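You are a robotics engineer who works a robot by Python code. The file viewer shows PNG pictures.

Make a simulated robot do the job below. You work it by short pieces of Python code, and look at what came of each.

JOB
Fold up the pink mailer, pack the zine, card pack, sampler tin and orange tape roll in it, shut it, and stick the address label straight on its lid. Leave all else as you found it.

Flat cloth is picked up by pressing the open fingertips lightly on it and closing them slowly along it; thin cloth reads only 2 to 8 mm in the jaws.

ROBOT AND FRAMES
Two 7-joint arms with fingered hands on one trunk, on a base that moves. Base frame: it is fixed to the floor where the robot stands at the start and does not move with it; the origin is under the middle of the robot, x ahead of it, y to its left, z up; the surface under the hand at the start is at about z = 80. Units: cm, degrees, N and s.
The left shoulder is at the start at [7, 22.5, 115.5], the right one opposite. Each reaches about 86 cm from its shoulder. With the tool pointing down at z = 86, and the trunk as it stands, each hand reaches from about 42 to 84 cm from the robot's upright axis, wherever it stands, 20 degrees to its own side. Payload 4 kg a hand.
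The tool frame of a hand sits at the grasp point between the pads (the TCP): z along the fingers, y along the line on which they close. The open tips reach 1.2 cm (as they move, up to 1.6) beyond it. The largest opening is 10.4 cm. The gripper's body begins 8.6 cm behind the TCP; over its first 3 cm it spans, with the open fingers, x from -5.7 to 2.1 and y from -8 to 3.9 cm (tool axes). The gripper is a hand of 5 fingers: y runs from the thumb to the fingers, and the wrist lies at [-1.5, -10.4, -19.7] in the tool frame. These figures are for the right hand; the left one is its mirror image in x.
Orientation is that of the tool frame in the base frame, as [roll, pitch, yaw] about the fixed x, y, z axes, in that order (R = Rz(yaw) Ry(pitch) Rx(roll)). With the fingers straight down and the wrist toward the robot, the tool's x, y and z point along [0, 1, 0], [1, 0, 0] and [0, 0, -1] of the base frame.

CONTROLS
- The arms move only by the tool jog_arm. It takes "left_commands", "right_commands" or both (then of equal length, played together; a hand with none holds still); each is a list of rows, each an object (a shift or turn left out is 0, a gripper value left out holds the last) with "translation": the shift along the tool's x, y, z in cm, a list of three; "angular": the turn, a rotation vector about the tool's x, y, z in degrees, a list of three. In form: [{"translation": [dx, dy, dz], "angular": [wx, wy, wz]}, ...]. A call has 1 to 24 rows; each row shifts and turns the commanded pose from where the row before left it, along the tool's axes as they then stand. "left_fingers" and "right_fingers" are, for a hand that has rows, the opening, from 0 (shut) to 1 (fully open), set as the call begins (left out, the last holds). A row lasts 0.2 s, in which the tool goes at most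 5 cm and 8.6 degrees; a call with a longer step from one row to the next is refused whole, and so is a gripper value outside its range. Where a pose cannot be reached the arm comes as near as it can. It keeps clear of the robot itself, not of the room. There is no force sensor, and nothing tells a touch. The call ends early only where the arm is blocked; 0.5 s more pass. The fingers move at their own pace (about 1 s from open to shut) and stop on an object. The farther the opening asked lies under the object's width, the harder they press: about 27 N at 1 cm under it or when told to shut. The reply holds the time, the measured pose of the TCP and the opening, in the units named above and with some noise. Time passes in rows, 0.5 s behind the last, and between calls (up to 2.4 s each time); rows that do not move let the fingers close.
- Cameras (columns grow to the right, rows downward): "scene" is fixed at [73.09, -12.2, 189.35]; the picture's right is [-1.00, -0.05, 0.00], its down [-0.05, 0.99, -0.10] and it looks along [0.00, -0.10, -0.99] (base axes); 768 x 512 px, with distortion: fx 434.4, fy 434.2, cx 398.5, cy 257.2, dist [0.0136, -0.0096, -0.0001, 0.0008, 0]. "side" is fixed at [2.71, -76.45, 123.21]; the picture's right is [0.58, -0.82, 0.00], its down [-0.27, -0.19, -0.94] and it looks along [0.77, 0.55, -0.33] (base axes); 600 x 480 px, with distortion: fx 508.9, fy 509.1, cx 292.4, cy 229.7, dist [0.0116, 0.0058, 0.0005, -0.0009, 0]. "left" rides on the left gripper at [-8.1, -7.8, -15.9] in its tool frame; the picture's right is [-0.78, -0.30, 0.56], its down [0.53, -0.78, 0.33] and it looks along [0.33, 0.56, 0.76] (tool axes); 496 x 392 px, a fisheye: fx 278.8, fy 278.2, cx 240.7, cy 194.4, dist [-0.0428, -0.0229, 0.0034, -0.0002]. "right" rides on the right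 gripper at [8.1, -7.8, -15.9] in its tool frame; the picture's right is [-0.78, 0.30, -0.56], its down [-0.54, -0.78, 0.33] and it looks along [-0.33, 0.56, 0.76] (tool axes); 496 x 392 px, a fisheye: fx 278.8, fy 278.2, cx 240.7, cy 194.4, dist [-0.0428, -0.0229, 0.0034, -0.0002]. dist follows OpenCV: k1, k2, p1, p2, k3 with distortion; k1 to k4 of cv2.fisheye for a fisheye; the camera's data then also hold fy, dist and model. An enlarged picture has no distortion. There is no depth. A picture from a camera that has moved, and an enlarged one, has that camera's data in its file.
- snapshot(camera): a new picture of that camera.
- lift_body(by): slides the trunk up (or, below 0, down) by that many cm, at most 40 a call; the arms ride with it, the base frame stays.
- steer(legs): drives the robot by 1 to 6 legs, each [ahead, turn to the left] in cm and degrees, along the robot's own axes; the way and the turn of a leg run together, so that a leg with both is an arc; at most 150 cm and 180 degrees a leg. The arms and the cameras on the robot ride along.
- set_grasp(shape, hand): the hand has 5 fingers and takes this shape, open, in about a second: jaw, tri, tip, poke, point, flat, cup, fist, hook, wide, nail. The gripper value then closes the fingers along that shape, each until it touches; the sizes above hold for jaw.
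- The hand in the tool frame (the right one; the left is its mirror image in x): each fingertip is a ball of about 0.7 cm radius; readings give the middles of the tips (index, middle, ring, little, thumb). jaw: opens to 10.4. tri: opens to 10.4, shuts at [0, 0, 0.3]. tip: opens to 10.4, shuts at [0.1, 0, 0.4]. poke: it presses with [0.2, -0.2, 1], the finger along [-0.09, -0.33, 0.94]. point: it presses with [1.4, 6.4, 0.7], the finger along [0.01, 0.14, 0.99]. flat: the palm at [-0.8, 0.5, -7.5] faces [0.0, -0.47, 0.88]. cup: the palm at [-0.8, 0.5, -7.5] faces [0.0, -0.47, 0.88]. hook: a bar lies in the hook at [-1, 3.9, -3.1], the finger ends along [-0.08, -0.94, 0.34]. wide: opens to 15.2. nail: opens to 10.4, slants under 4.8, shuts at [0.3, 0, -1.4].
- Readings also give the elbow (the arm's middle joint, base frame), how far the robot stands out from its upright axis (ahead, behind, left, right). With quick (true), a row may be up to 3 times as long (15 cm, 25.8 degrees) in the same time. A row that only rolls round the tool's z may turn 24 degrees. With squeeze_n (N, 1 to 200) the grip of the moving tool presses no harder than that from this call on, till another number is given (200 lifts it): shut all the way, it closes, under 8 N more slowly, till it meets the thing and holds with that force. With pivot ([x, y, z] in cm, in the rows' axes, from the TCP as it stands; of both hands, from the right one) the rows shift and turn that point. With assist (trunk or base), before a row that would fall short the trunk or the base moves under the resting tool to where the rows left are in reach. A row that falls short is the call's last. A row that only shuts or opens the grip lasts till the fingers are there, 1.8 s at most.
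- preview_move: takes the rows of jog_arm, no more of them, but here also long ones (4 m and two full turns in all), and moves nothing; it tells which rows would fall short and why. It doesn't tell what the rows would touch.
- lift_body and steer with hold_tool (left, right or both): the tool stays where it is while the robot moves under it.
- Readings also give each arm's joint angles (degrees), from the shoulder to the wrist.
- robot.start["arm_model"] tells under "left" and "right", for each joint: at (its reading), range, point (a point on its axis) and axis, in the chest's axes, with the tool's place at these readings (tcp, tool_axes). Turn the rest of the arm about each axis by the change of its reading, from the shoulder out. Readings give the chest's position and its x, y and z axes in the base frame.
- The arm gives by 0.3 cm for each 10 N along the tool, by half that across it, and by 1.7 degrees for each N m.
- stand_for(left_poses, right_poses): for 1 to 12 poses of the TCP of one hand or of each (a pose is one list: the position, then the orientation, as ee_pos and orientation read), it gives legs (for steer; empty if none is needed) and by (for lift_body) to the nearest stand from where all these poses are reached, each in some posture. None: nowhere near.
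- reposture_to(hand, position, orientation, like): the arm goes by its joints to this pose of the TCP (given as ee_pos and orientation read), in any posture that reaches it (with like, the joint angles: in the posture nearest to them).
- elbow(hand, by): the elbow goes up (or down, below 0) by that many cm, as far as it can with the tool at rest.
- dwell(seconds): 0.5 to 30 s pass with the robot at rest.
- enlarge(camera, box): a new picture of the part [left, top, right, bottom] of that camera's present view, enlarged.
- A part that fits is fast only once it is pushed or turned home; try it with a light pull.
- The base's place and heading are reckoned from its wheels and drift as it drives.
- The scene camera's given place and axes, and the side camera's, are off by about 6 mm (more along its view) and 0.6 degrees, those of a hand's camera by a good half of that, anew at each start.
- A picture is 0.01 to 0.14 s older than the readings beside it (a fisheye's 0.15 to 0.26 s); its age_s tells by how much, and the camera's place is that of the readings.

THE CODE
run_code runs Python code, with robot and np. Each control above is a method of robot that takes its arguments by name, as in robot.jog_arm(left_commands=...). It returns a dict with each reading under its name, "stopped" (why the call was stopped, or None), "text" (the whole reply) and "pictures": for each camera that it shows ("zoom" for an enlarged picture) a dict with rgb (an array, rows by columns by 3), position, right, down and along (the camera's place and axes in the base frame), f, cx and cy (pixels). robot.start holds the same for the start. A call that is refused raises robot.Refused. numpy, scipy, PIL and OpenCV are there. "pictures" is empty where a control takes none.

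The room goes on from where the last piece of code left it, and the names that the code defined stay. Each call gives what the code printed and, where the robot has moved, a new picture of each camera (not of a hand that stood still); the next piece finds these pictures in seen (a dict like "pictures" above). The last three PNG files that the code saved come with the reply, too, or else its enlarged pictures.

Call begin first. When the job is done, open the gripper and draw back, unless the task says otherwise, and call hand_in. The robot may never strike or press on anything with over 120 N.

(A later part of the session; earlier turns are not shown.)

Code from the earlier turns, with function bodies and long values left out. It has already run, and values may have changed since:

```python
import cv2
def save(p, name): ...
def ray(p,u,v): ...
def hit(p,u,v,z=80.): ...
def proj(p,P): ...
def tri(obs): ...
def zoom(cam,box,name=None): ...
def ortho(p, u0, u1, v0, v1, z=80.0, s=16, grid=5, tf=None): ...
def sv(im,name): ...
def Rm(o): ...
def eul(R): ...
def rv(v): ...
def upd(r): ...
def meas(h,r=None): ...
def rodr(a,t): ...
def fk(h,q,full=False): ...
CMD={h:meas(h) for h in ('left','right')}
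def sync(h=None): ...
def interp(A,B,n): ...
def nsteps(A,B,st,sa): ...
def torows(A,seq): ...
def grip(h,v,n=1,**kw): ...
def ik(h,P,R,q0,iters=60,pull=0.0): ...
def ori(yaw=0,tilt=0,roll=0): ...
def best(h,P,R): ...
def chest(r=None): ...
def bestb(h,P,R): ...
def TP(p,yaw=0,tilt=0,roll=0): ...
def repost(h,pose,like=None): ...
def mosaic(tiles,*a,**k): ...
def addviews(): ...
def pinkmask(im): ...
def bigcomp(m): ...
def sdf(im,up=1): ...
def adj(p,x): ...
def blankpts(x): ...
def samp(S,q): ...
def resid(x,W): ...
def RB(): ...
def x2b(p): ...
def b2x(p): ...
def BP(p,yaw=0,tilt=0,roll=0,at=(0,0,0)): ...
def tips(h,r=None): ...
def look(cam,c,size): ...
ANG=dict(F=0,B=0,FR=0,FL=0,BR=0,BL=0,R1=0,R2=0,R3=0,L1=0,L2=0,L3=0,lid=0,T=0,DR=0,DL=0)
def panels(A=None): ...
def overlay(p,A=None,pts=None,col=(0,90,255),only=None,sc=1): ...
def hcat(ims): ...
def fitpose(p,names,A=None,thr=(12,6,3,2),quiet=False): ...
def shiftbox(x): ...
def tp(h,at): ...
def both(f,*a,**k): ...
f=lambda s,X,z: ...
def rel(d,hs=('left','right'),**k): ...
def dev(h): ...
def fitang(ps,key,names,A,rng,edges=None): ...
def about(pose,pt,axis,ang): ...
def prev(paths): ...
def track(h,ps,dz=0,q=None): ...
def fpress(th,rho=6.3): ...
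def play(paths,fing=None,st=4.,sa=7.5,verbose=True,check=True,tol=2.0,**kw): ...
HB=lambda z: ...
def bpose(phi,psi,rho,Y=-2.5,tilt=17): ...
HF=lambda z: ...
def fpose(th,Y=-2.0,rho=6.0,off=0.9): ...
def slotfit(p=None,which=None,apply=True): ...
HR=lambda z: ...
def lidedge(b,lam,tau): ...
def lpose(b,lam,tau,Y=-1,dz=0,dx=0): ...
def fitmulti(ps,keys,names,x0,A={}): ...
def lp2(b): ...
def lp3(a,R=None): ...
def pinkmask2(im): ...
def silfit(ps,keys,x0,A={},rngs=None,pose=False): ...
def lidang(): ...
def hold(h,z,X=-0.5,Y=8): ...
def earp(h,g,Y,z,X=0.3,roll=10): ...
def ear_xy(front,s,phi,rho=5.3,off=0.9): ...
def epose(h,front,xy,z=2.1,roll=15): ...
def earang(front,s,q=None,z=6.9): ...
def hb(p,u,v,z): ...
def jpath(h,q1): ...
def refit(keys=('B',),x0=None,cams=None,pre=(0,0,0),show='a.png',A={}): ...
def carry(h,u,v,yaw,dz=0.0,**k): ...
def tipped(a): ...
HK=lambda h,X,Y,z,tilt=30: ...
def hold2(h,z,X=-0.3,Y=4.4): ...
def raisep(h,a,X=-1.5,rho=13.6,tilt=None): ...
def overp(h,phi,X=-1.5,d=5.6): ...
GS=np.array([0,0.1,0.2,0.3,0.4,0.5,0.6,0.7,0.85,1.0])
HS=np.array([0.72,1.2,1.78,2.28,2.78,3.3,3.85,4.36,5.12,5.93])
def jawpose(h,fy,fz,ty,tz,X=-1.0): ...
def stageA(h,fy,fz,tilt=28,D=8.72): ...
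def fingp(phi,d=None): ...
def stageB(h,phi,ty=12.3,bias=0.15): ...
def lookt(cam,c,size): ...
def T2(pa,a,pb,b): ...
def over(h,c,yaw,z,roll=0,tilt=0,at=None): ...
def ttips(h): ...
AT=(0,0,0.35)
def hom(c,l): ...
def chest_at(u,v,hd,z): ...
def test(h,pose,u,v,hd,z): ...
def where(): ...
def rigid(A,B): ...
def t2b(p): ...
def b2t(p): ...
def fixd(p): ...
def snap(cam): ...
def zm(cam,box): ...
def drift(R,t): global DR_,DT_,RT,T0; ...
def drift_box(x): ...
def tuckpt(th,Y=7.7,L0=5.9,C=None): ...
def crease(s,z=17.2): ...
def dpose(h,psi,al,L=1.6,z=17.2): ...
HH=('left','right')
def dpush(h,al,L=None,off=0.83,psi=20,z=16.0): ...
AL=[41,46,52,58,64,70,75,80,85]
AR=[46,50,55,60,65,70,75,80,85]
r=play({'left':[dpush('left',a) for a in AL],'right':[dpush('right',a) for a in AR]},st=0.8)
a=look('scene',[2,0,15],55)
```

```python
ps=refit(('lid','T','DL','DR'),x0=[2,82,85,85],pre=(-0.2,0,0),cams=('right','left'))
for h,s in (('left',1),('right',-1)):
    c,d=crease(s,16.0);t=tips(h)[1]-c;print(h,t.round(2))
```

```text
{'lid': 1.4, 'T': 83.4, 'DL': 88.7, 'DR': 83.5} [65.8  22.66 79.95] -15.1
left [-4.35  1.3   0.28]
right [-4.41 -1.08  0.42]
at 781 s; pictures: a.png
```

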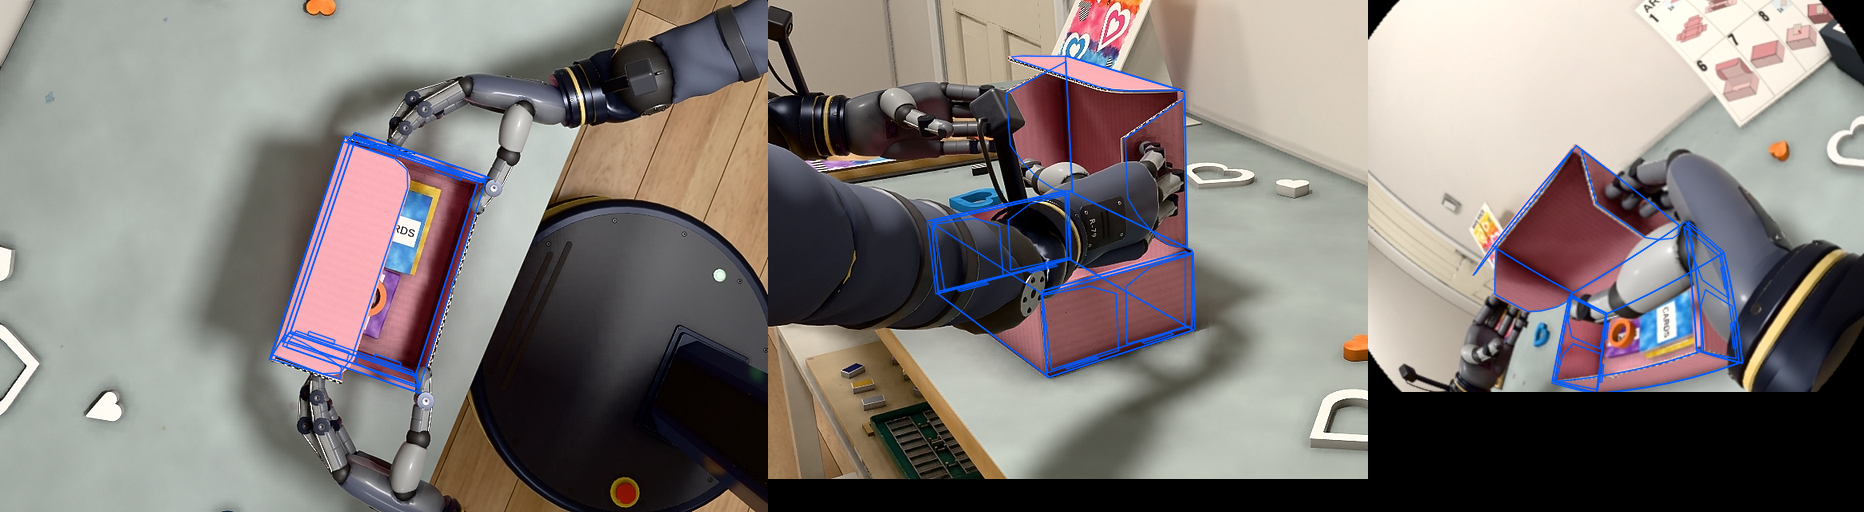

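```python
def dturn(h,base,da,z=16.0):
    s=1 if h=='left' else -1;c,d=crease(s,z);at=np.array([1.1*s,4.85,0.4]);t=b2x(base[0]+base[1]@at)-c
    t2=rv(d*s*da)@t*(1-0.6*np.radians(da)/4.5);return (x2b(c+t2)-base[1]@at,base[1])
B0={h:CMD[h] for h in HH}
r=play({h:[dturn(h,B0[h],a) for a in (5,10,14,18,22,22,22)] for h in HH},st=0.8)
for h,s in (('left',1),('right',-1)):
    c,d=crease(s,16.0);t=tips(h)[1]-c;print(h,t.round(2))
pa=snap('left');pb=snap('right');sv(hcat([overlay(q,{'DL':107,'DR':107},sc=1.4) for q in (pa,pb)]),'b.png')
r=play({h:[dturn(h,B0[h],a) for a in (15,8,0,-8,-16)] for h in HH},st=0.8)
r=play({'left':[(CMD['left'][0]+RB()@[-3,8,1],CMD['left'][1])],'right':[(CMD['right'][0]+RB()@[-3,-8,1],CMD['right'][1])]},st=3)
ps=refit(('lid','T','DL','DR'),x0=[2,82,86,86],cams=('right','left'))
```

```text
left dev [-0.04  0.07 -0.08] rot [-0.1 -0.2 -0.1] w 8.42 q [7, 45, -64, 107, 91, 39, 31]
right dev [-0.07  0.07 -0.23] rot [ 0.1 -0.  -0. ] w 8.38 q [11, 48, -57, 99, 53, 24, 75]
left [-4.48 -0.33  0.29]
right [-4.33  0.66  0.12]
left dev [-0.08 -0.03 -0.1 ] rot [-0.1 -0.1 -0.4] w 8.41 q [7, 49, -63, 107, 88, 39, 38]
right dev [-0.02  0.1   0.12] rot [ 0.1 -0.1  0.2] w 8.37 q [14, 52, -60, 98, 51, 27, 81]
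left dev [ 0.01 -0.16 -0.09] rot [-0.1 -0.  -0.3] w 8.41 q [2, 63, -65, 111, 80, 46, 51]
right dev [-0.03  0.2  -0.21] rot [ 0.1 -0.1  0.3] w 8.38 q [13, 64, -63, 97, 47, 37, 92]
{'lid': 0.7, 'T': 83.4, 'DL': 74.5, 'DR': 94.4} [65.76 22.64 79.95] -14.8
at 785 s; pictures: scene, right, left, side, b.png, a.png
```

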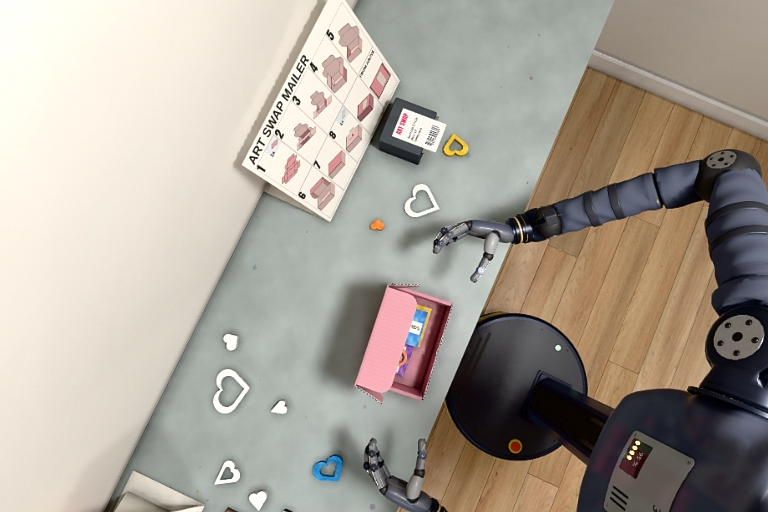

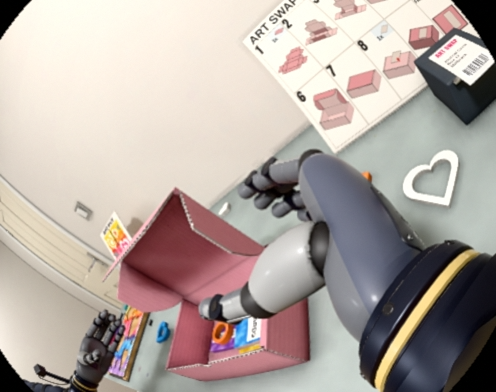

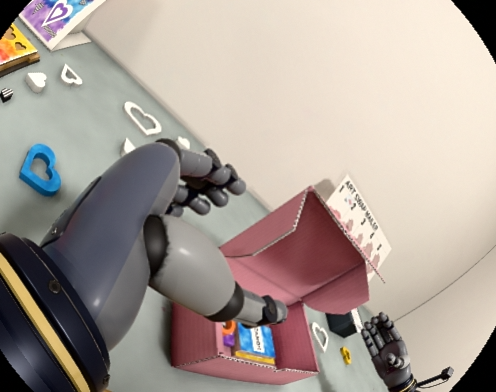

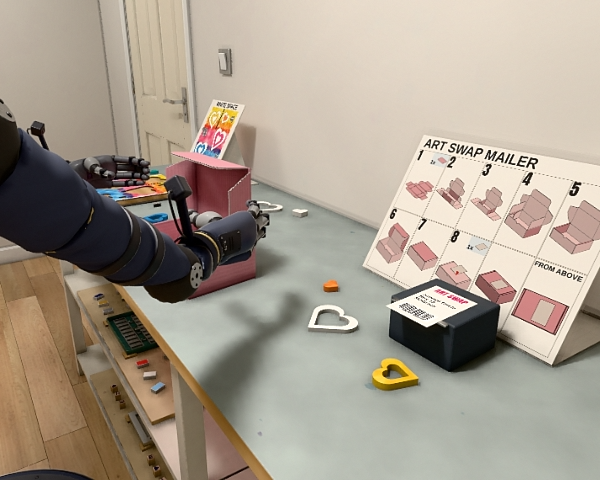

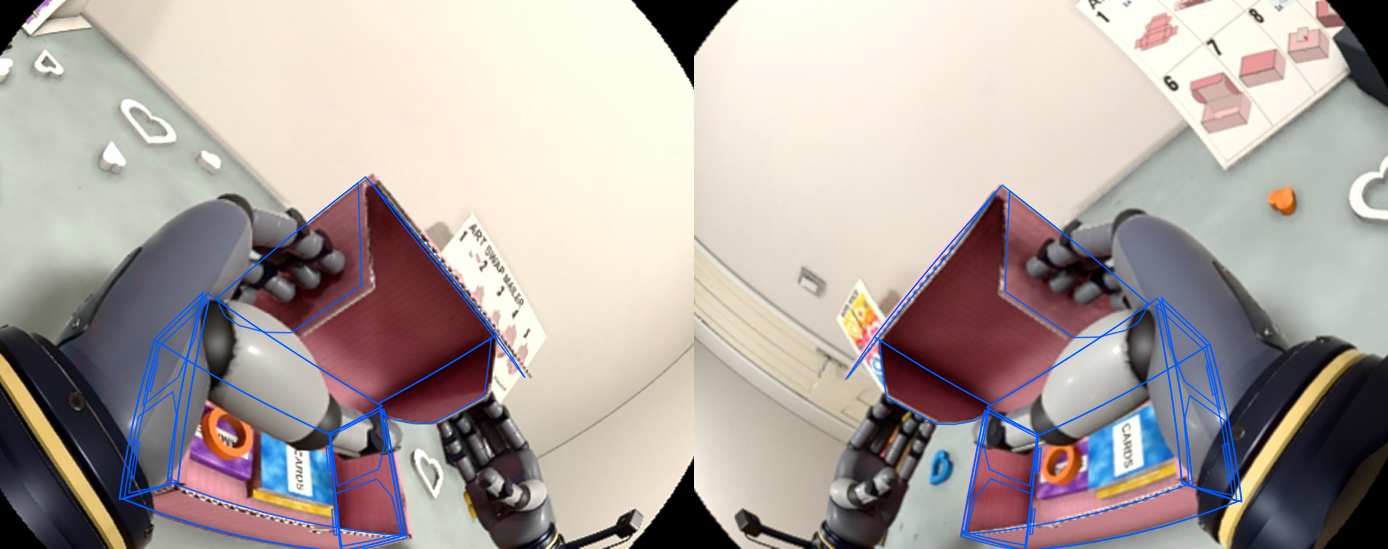

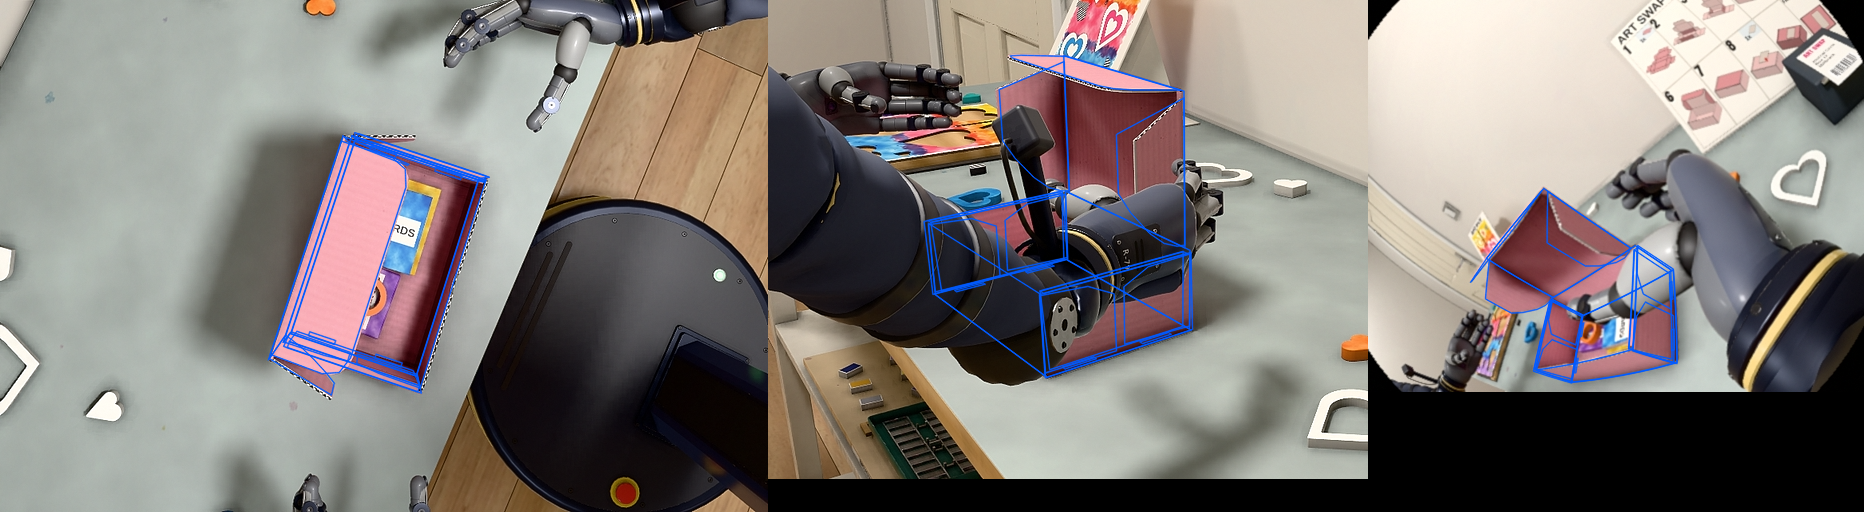

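```python
def flapview(name='a.png'):
    ims=[]
    for s,k in ((1,'DL'),(-1,'DR')):
        q=look('scene',[4,s*11,18],16);im=overlay(q,only=['lid','R2','L2'])
        for a,col in ((70,(255,0,0)),(80,(0,200,0)),(90,(0,0,255)),(100,(255,0,255))):
            P=panels({k:a})[k];u=proj(q,x2b(P[6]))[0];cv2.circle(im,(int(u[0]),int(u[1])),3,col,-1)
        ims.append(im)
    sv(hcat(ims),name)
flapview('b.png')
r=play({h:[dpush(h,72,5.3,2.5),dpush(h,72,5.3,1.2)] for h in HH},st=2)
def dp(h,a): return dpush(h,a,5.3-0.6*np.radians(a-72))
r=play({h:[dp(h,a) for a in (74,81,88,95,102,108,114,119,123,123,123)] for h in HH},st=0.8)
for h,s in (('left',1),('right',-1)):
    c,d=crease(s,16.0);t=tips(h)[1]-c;print(h,t.round(2))
pa=snap('left');pb=snap('right');sv(hcat([overlay(q,{'DL':123,'DR':123},sc=1.4) for q in (pa,pb)]),'c.png')
r=play({h:[dp(h,a) for a in (115,107,99,91,83,75)] for h in HH},st=0.8)
r=play({'left':[(CMD['left'][0]+RB()@[-3,8,1],CMD['left'][1])],'right':[(CMD['right'][0]+RB()@[-3,-8,1],CMD['right'][1])]},st=3)
ps=refit(('lid','T'),x0=[2,82],cams=('right','left'),A={'DL':87,'DR':87},show=None)
flapview('a.png')
```

```text
left dev [ 0.02 -0.08 -0.17] rot [ 0.  -0.2 -0.1] w 8.41 q [6, 49, -63, 107, 87, 40, 38]
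right dev [0.17 0.22 0.01] rot [ 0.   0.3 -0.1] w 8.38 q [14, 53, -61, 97, 51, 29, 82]
left dev [-0.01  0.08  0.03] rot [-0.  -0.3  0.1] w 8.45 q [7, 42, -64, 106, 92, 39, 29]
right dev [0.02 0.03 0.18] rot [ 0.1  0.2 -0.1] w 8.27 q [10, 46, -57, 99, 54, 23, 73]
left [-4.36 -1.84  0.24]
right [-4.55  1.93  0.3 ]
left dev [ 0.15 -0.1  -0.22] rot [-0.1 -0.2 -0.1] w 8.43 q [6, 48, -64, 107, 87, 40, 37]
right dev [-0.1   0.08  0.12] rot [0.1 0.2 0.2] w 8.34 q [13, 52, -60, 98, 51, 28, 81]
left dev [ 0.11 -0.16 -0.19] rot [-0.1 -0.1 -0.1] w 8.42 q [0, 62, -64, 112, 80, 47, 50]
right dev [0.05 0.06 0.09] rot [0.1 0.2 0.2] w 8.34 q [13, 64, -63, 97, 47, 38, 92]
{'lid': -1.1, 'T': 82.8} [65.8  22.7  79.95] -14.7
at 792 s; pictures: scene, right, left, side, b.png, c.png, a.png
```

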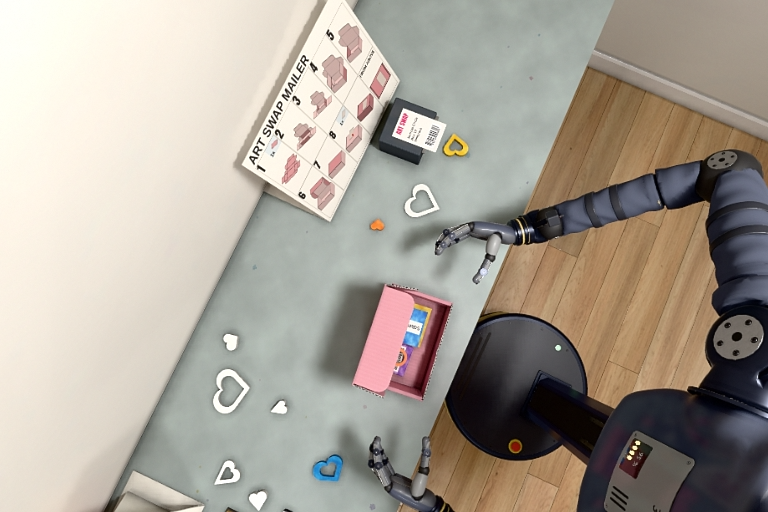

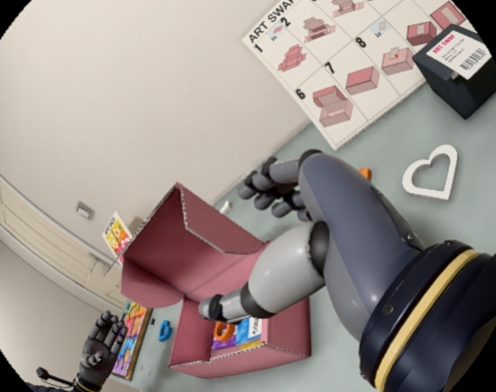

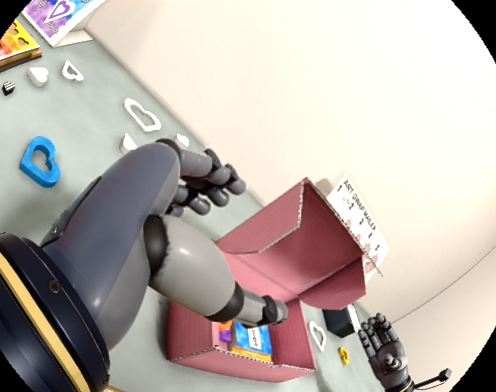

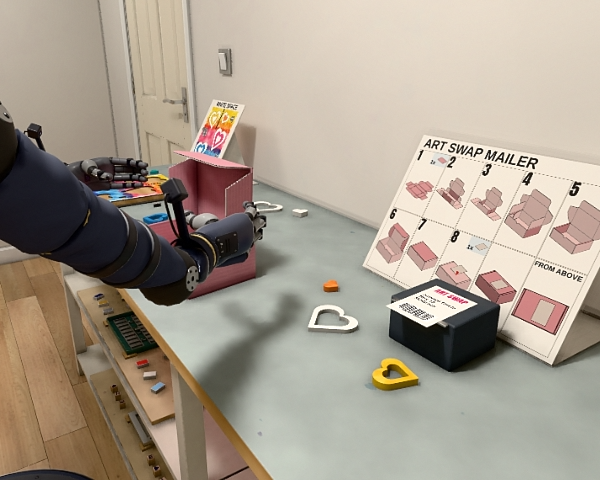

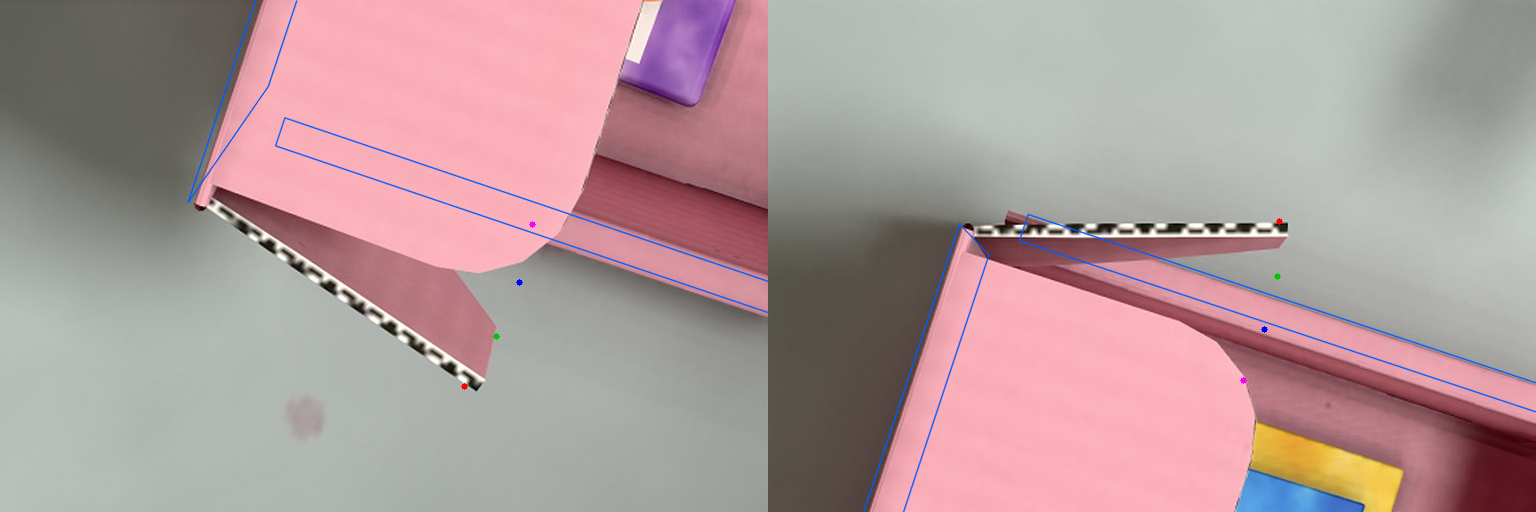

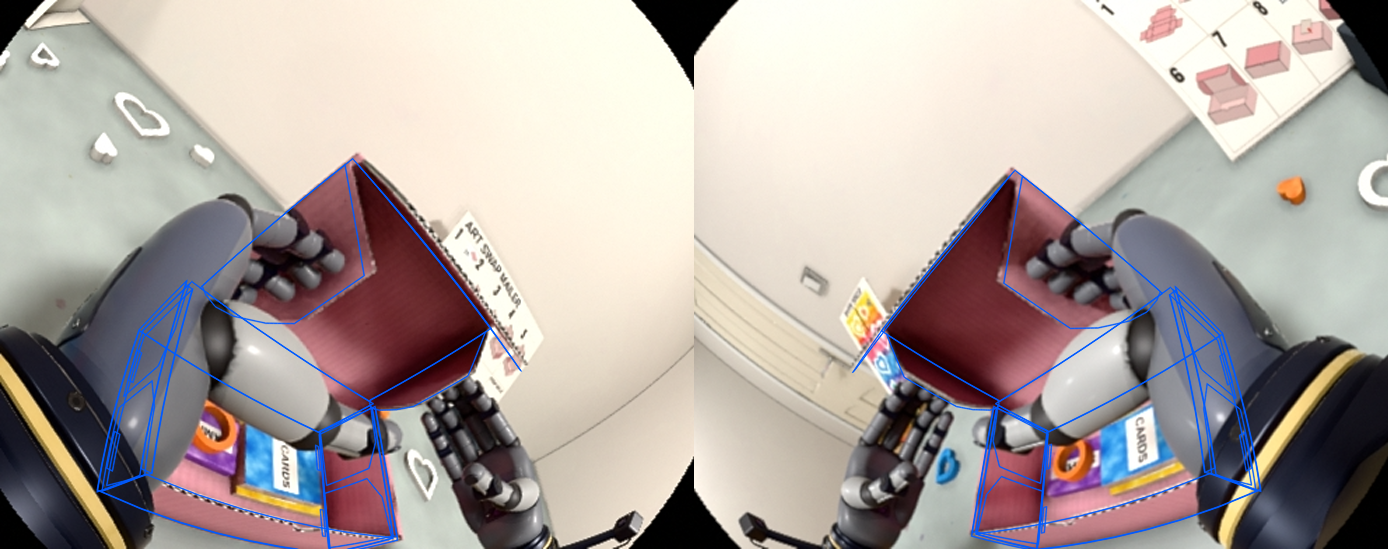

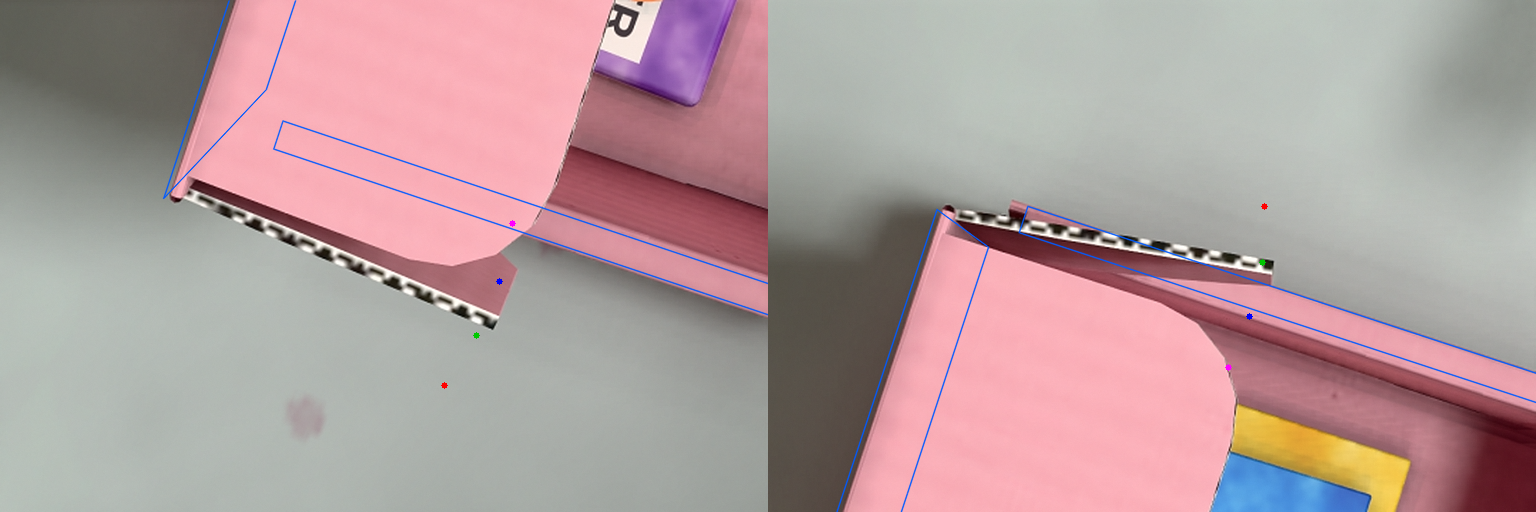

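```python
ANG['lid']=-0.3
def dp(h,a): return dpush(h,a,5.3-0.6*np.radians(a-82))
r=play({h:[dpush(h,82,5.3,2.5),dpush(h,82,5.3,1.2)] for h in HH},st=2)
r=play({'left':[dp('left',a) for a in (84,92,100,108,115,121,127,131,131,131)],'right':[dp('right',a) for a in (83,92,100,108,116,123,129,134,134,134)]},st=0.8)
for h,s in (('left',1),('right',-1)):
    c,d=crease(s,16.0);t=tips(h)[1]-c;print(h,t.round(2))
r=play({h:[dp(h,a) for a in (124,116,108,100,92,82)] for h in HH},st=0.8)
r=play({'left':[(CMD['left'][0]+RB()@[-3,8,1],CMD['left'][1])],'right':[(CMD['right'][0]+RB()@[-3,-8,1],CMD['right'][1])]},st=3)
ps=refit(('lid','T'),x0=[0,82],cams=('right','left'),A={'DL':89,'DR':89},show=None)
flapview('a.png')
```

```text
left dev [ 0.09  0.01 -0.02] rot [-0.  -0.1 -0.3] w 8.42 q [6, 48, -63, 108, 88, 40, 36]
right dev [-0.02  0.19 -0.02] rot [ 0.  -0.  -0.1] w 8.34 q [14, 52, -61, 98, 53, 28, 79]
left dev [ 0.04  0.13 -0.05] rot [-0.  -0.1 -0.2] w 8.43 q [8, 41, -64, 106, 93, 38, 28]
right dev [-0.    0.13 -0.15] rot [ 0.  -0.  -0.2] w 8.26 q [12, 45, -57, 99, 55, 22, 71]
left [-4.18 -2.37  0.18]
right [-4.09  2.87  0.04]
left dev [-0.07 -0.05 -0.14] rot [-0.  -0.1 -0.3] w 8.44 q [6, 48, -63, 108, 89, 40, 35]
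right dev [0.04 0.09 0.07] rot [ 0.  -0.1  0. ] w 8.37 q [13, 52, -60, 99, 53, 27, 78]
left dev [-0.13  0.04  0.06] rot [-0.  -0.  -0.3] w 8.44 q [0, 62, -63, 113, 81, 46, 48]
right dev [-0.01  0.16  0.15] rot [ 0.  -0.1  0. ] w 8.37 q [13, 64, -63, 98, 48, 37, 90]
{'lid': -1.2, 'T': 83.3} [67.13 22.63 79.95] -13.0
at 799 s; pictures: scene, right, left, side, a.png
```

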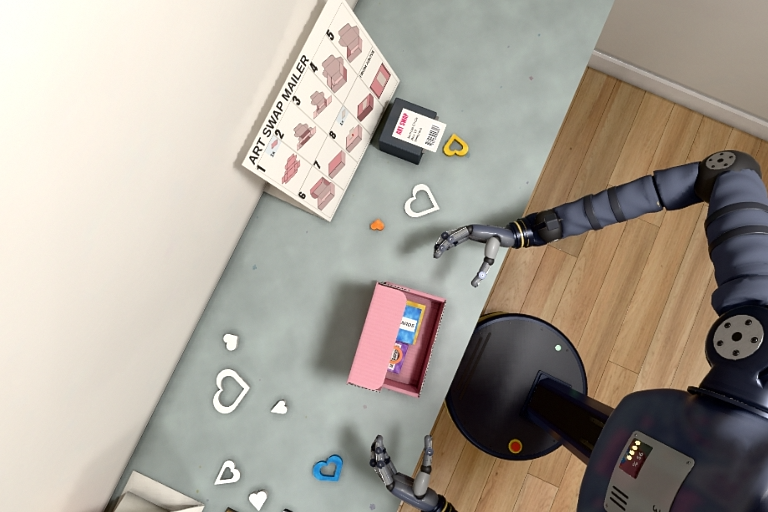

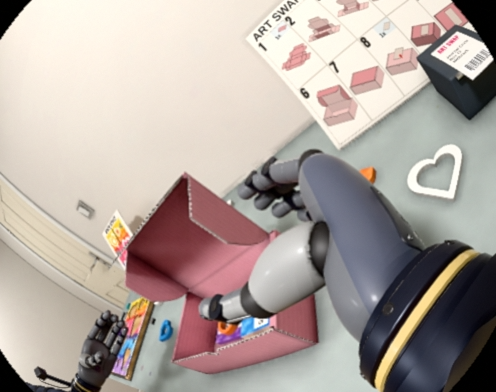

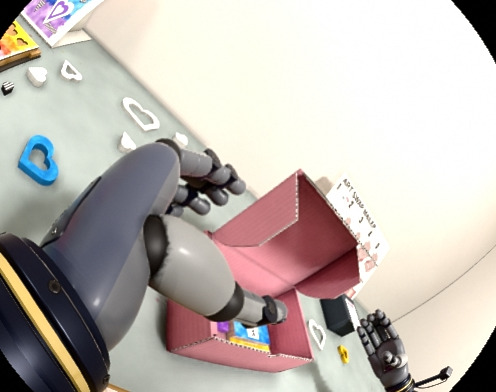

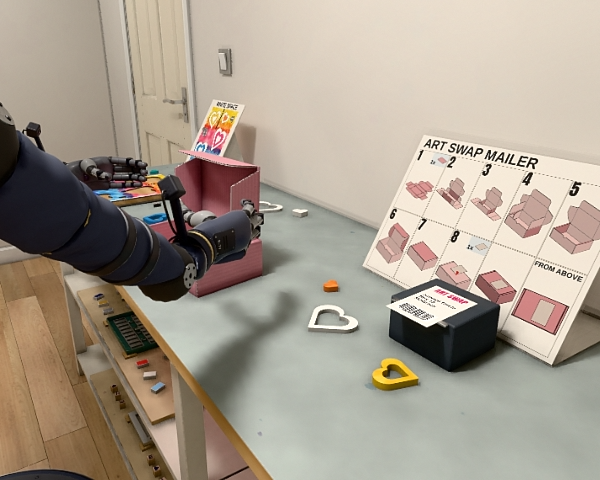

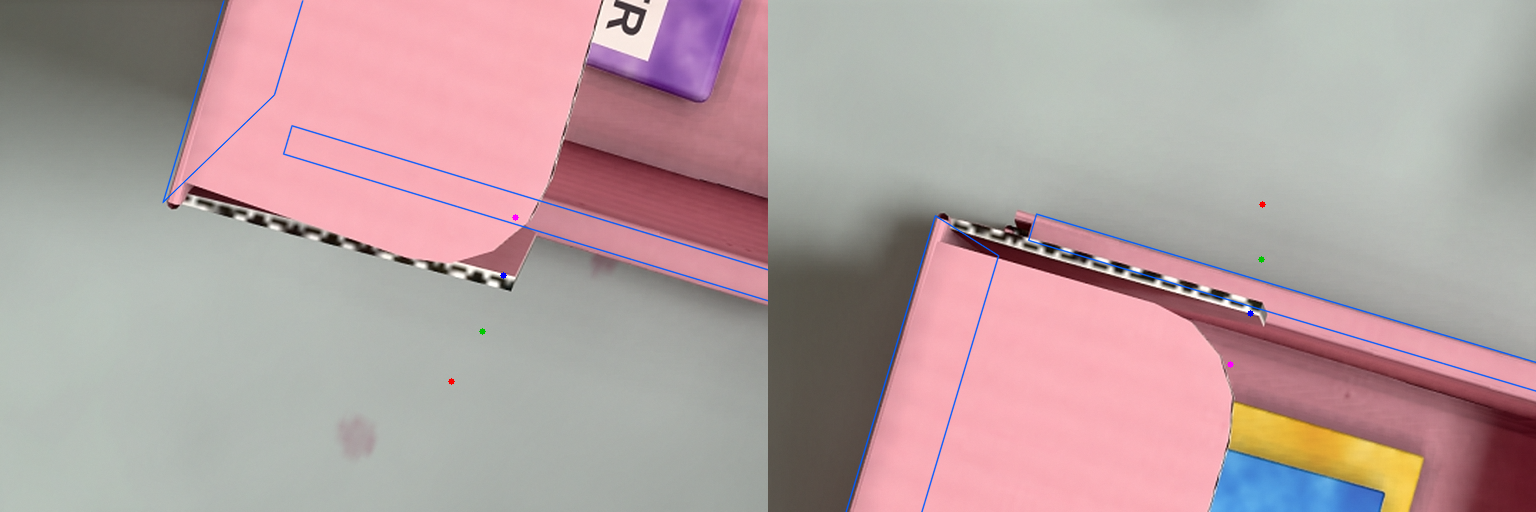

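```python
ANG.update(DL=89,DR=89,lid=-0.5)
r=play({'left':[BP((-2,25,19),20,0,-90,AT)],'right':[BP((-3,-27,26),-20,0,90,AT)]},st=3,sa=6)
pose=BP((-2,-24,29),0,-10,0,AT)
c,C=chest();o=ik('right',C.T@(pose[0]-c),C.T@pose[1],np.array([48.5,48.8,-66.8,120,30.5,-83.5,63.8]),pull=15);print(o[0].round(0),o[1],o[2]);jpath('right',o[0]);QR=o[0]
def lgeo(phi,beta,a=4.5,b=3.5,r=0.83):
    H=panels()['lid'][0][[0,2]];f=np.radians(phi);t=np.radians(phi+beta)
    u=np.array([-np.sin(f),np.cos(f)]);n=np.array([np.cos(f),np.sin(f)]);w=np.array([-np.sin(t),np.cos(t)]);m=np.array([np.cos(t),np.sin(t)])
    K=H+14.2*u;return K-b*u+r*n,K+a*w+r*m,K,K+6.85*w
def lpose(phi,beta,Y=0.5,back=0,**k):
    Pf,Pt,K,tip=lgeo(phi,beta,**k);d=Pf-Pt;M=(Pf+Pt)/2
    return BP((M[0],Y,M[1]),0,np.degrees(np.arctan2(d[1],d[0])),0,(0,-0.05,0.33+back))
def lg(beta,**k):
    Pf,Pt,_,_=lgeo(0,beta,**k);return float(np.interp(np.linalg.norm(Pf-Pt)/2,HS,GS))
print(lg(95),lg(104))
q=QR
for phi in (-3,15,30,45,62,70):
    P=lpose(phi,95);o=ik('right',C.T@(P[0]-c),C.T@P[1],q,pull=15);q=o[0];print(phi,q.round(0),round(o[1],2),round(o[2]),b2x(P[0]).round(1))
```

```text
left dev [-0.09  0.02 -0.16] rot [-0.1 -0.2 -0.4] w 8.44 q [3, 69, -64, 107, 77, 49, 62]
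right dev [0.03 0.26 0.1 ] rot [ 0.1 -0.1 -0.2] w 8.37 q [25, 74, -65, 94, 38, 40, 115]
[ 68.  62. -67. 116.  64. -77.  43.] 0.000262706211515232 27.703356742432533
0.0 tcp [ -3. -27.  26.] wrist [-20. -42.  24.] cam [-16. -39.  34.]
0.17 tcp [  2. -26.  25.] wrist [-16. -39.  28.] cam [-11. -35.  37.]
0.33 tcp [  5. -25.  25.] wrist [-13. -37.  32.] cam [ -8. -30.  39.]
0.5 tcp [  6. -24.  25.] wrist [-11. -34.  36.] cam [ -5. -26.  41.]
0.67 tcp [  5. -23.  26.] wrist [ -9. -31.  41.] cam [ -4. -22.  43.]
0.83 tcp [  2. -23.  27.] wrist [ -9. -28.  46.] cam [ -5. -18.  45.]
1.0 tcp [ -2. -24.  29.] wrist [ -9. -25.  51.] cam [ -7. -16.  46.]
0.5063162232823826 0.4695193724925528
-3 [ 78.   6. -88.  59.  81. -86.  44.] 0.0 29 [ 6.7  0.5 20.7]
15 [ 77.  18. -92.  92.  63. -78.  67.] 0.0 37 [ 2.7  0.5 19.7]
30 [ 69.  24. -92. 109.  38. -80.  80.] 0.0 35 [-0.2  0.5 18.1]
45 [ 50.  27. -86. 118.   6. -84.  80.] 0.0 26 [-2.7  0.5 15.7]
62 [ 22.  27. -75. 116. -32. -73.  75.] 0.0 28 [-4.5  0.5 12.3]
70 [  8.  25. -67. 111. -50. -61.  77.] 0.0 33 [-5.1  0.5 10.6]
at 801 s; pictures: scene, right, left, side
```

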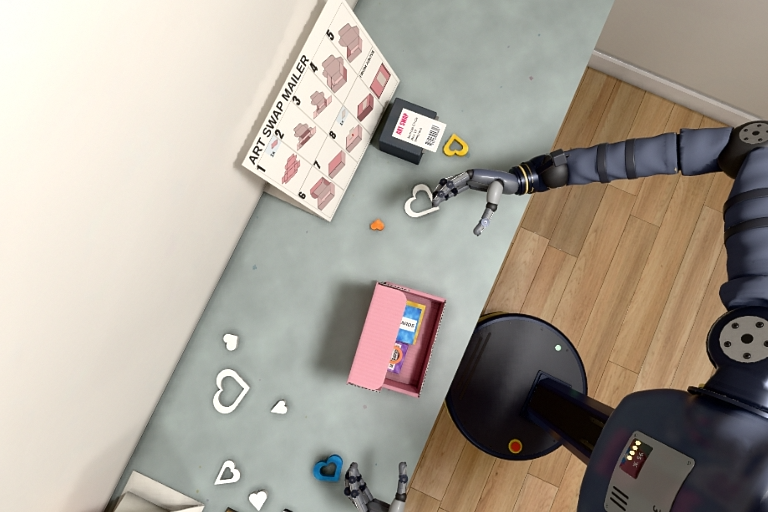

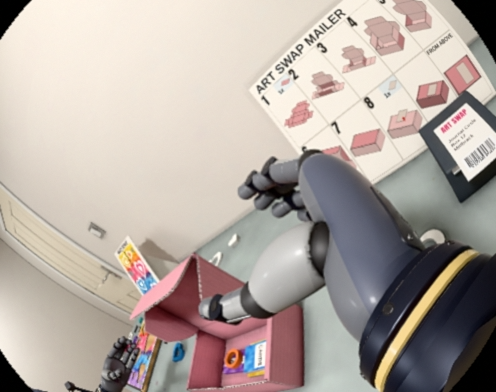

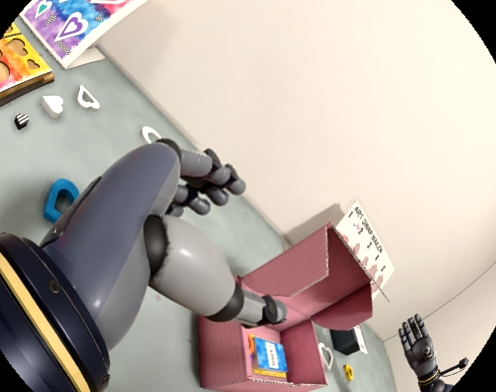

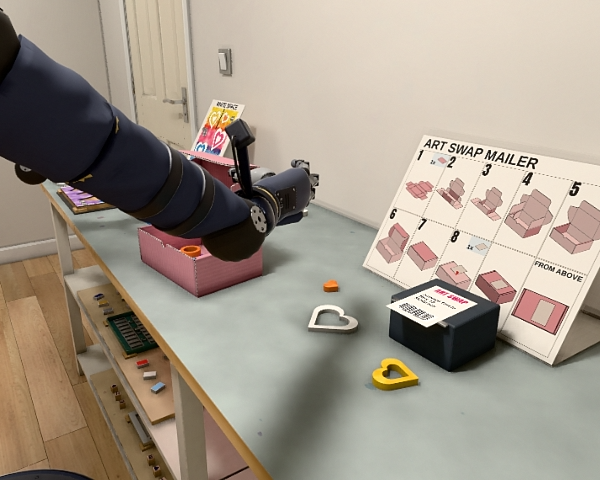

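```python
repost('right',pose,like=QR)
PH0=ANG['B']+ANG['lid']-90; print(PH0)
r=play({'right':[lpose(PH0,95,Y=-10,back=11),lpose(PH0,95,back=7),lpose(PH0,95,back=2.5)]},fing={'right':0.51},st=2.5,sa=6)
print(tips('right').round(2),lgeo(PH0,95))
a=look('side',[4,0,17],40);b=look('left',[5,0,20],25);sv(hcat([overlay(a,pts=tips('right')),overlay(b,pts=tips('right'))]),'a.png')
```

```text
right q [67.3, 61.4, -66.7, 116.4, 63.2, -77.4, 43.5] elbow(t) [ 41.07 -26.59 127.16] err [2.13 0.29 0.01]
-2.9000000000000057
right dev [0.06 0.05 0.07] rot [-0.   0.2  0. ] w 5.22 q [76, 3, -79, 53, 74, -92, 40]
[[10.56  1.16 20.24]
 [10.66 -0.51 20.24]
 [10.86 -2.25 20.42]
 [11.87 -3.82 21.29]
 [ 5.57  0.52 24.55]] (array([ 8.99, 18.34]), array([ 3.81, 22.54]), array([ 8.34, 21.88]), array([ 1.49, 21.62]))
at 808 s; pictures: scene, right, side, a.png
```

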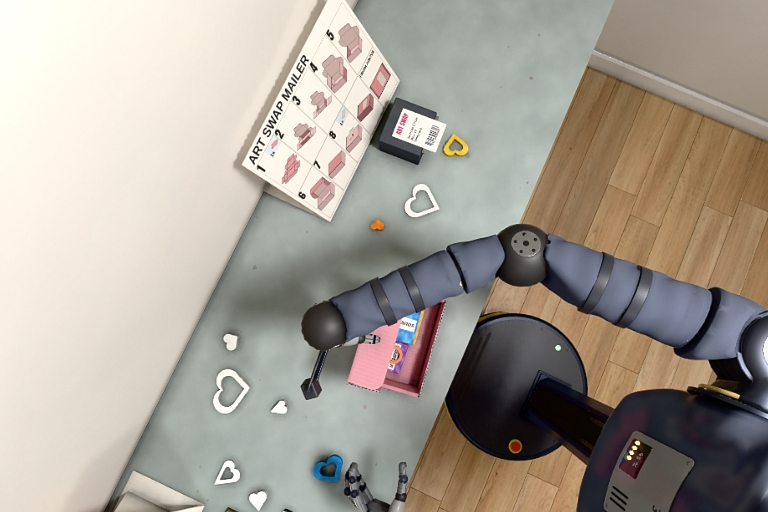

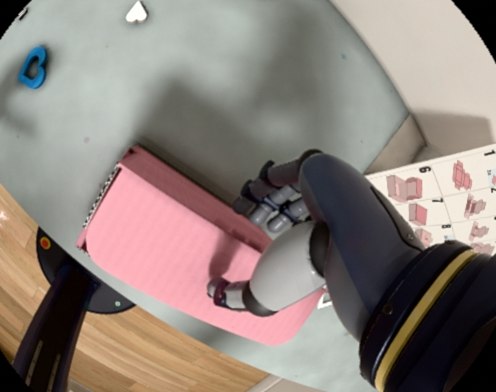

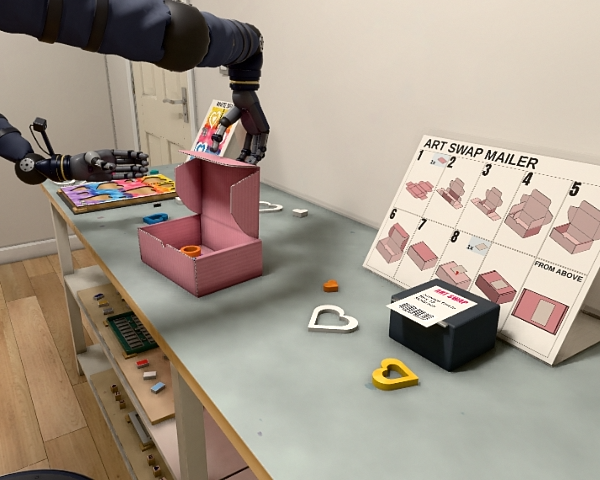

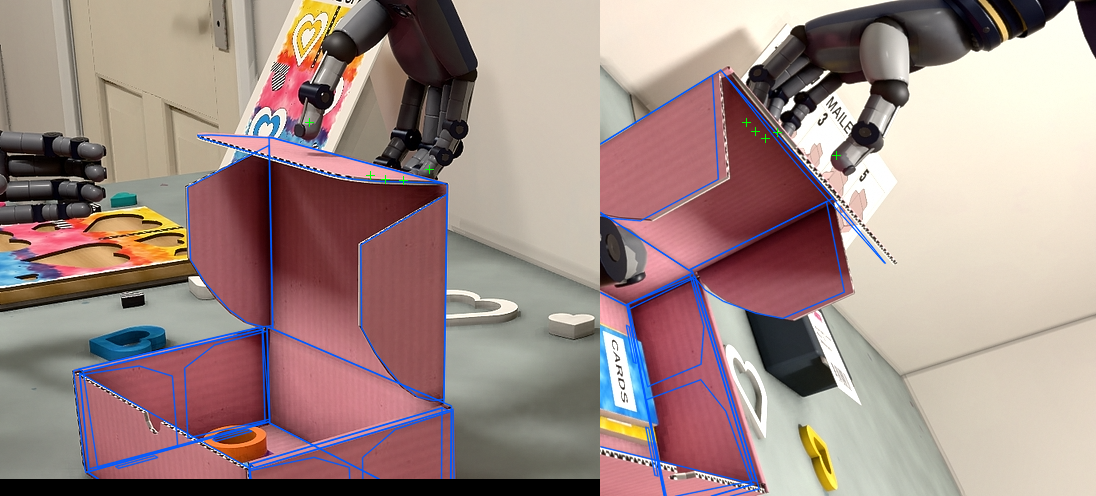

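```python
r=play({'right':[lpose(PH0,95,back=0)]},st=0.8)
r=play({'right':[lpose(p,95) for p in (0,3,6,9,12,15)]},st=1.0)
def lidA(phi,beta): return {'lid':phi+90-ANG['B'],'T':beta}
def lidview(phi,beta,name='a.png'):
    a=look('side',[1,-2,11],42);b=look('left',[2,3,12],32);sv(hcat([overlay(a,lidA(phi,beta),pts=tips('right'),only=['lid','T','base','F']),overlay(b,lidA(phi,beta),pts=tips('right'),only=['lid','T','base','F'])]),name)
lidview(15,95)
```

```text
right dev [-0.03 -0.03  0.16] rot [0.1 0.2 0. ] w 5.35 q [74, 5, -79, 59, 73, -91, 43]
right dev [-0.11 -0.27  0.21] rot [ 0.   0.1 -0.1] w 5.32 q [70, 18, -83, 92, 58, -83, 63]
at 811 s; pictures: scene, right, side, a.png
```

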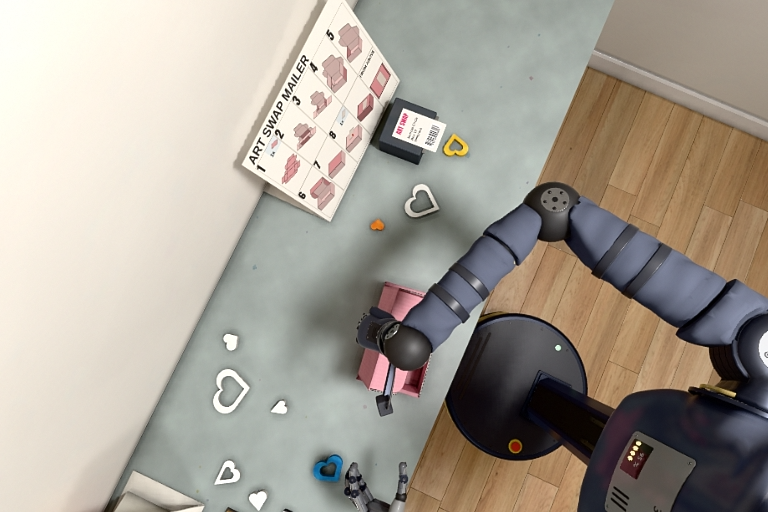

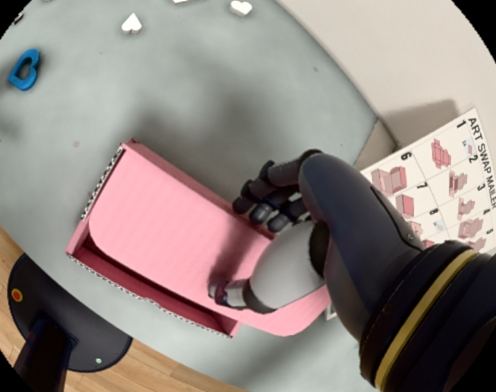

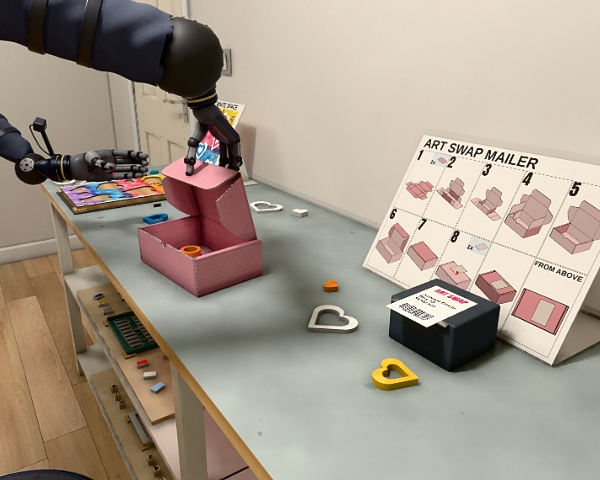

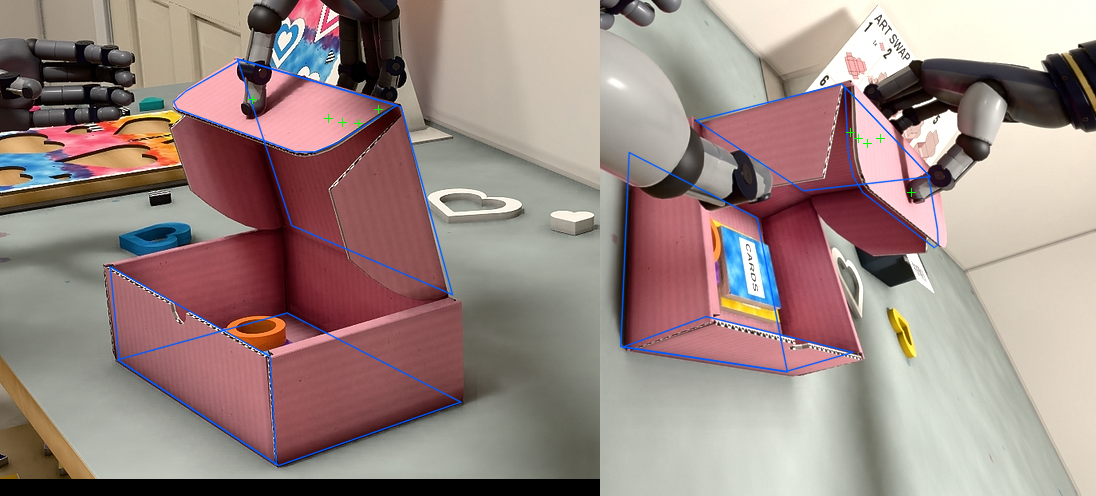

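```python
r=play({'right':[lpose(p,95) for p in (18,21,24,27,30,33,36)]},st=1.0)
lidview(36,95)
sv(hcat([look('scene',[2,11,10],18)['rgb'],look('side',[3,-11,9],18)['rgb']]),'b.png')
```

```text
right dev [-0.05 -0.14  0.24] rot [ 0.1  0.2 -0.3] w 5.43 q [65, 25, -92, 114, 28, -82, 83]
at 813 s; pictures: scene, right, side, a.png, b.png
```

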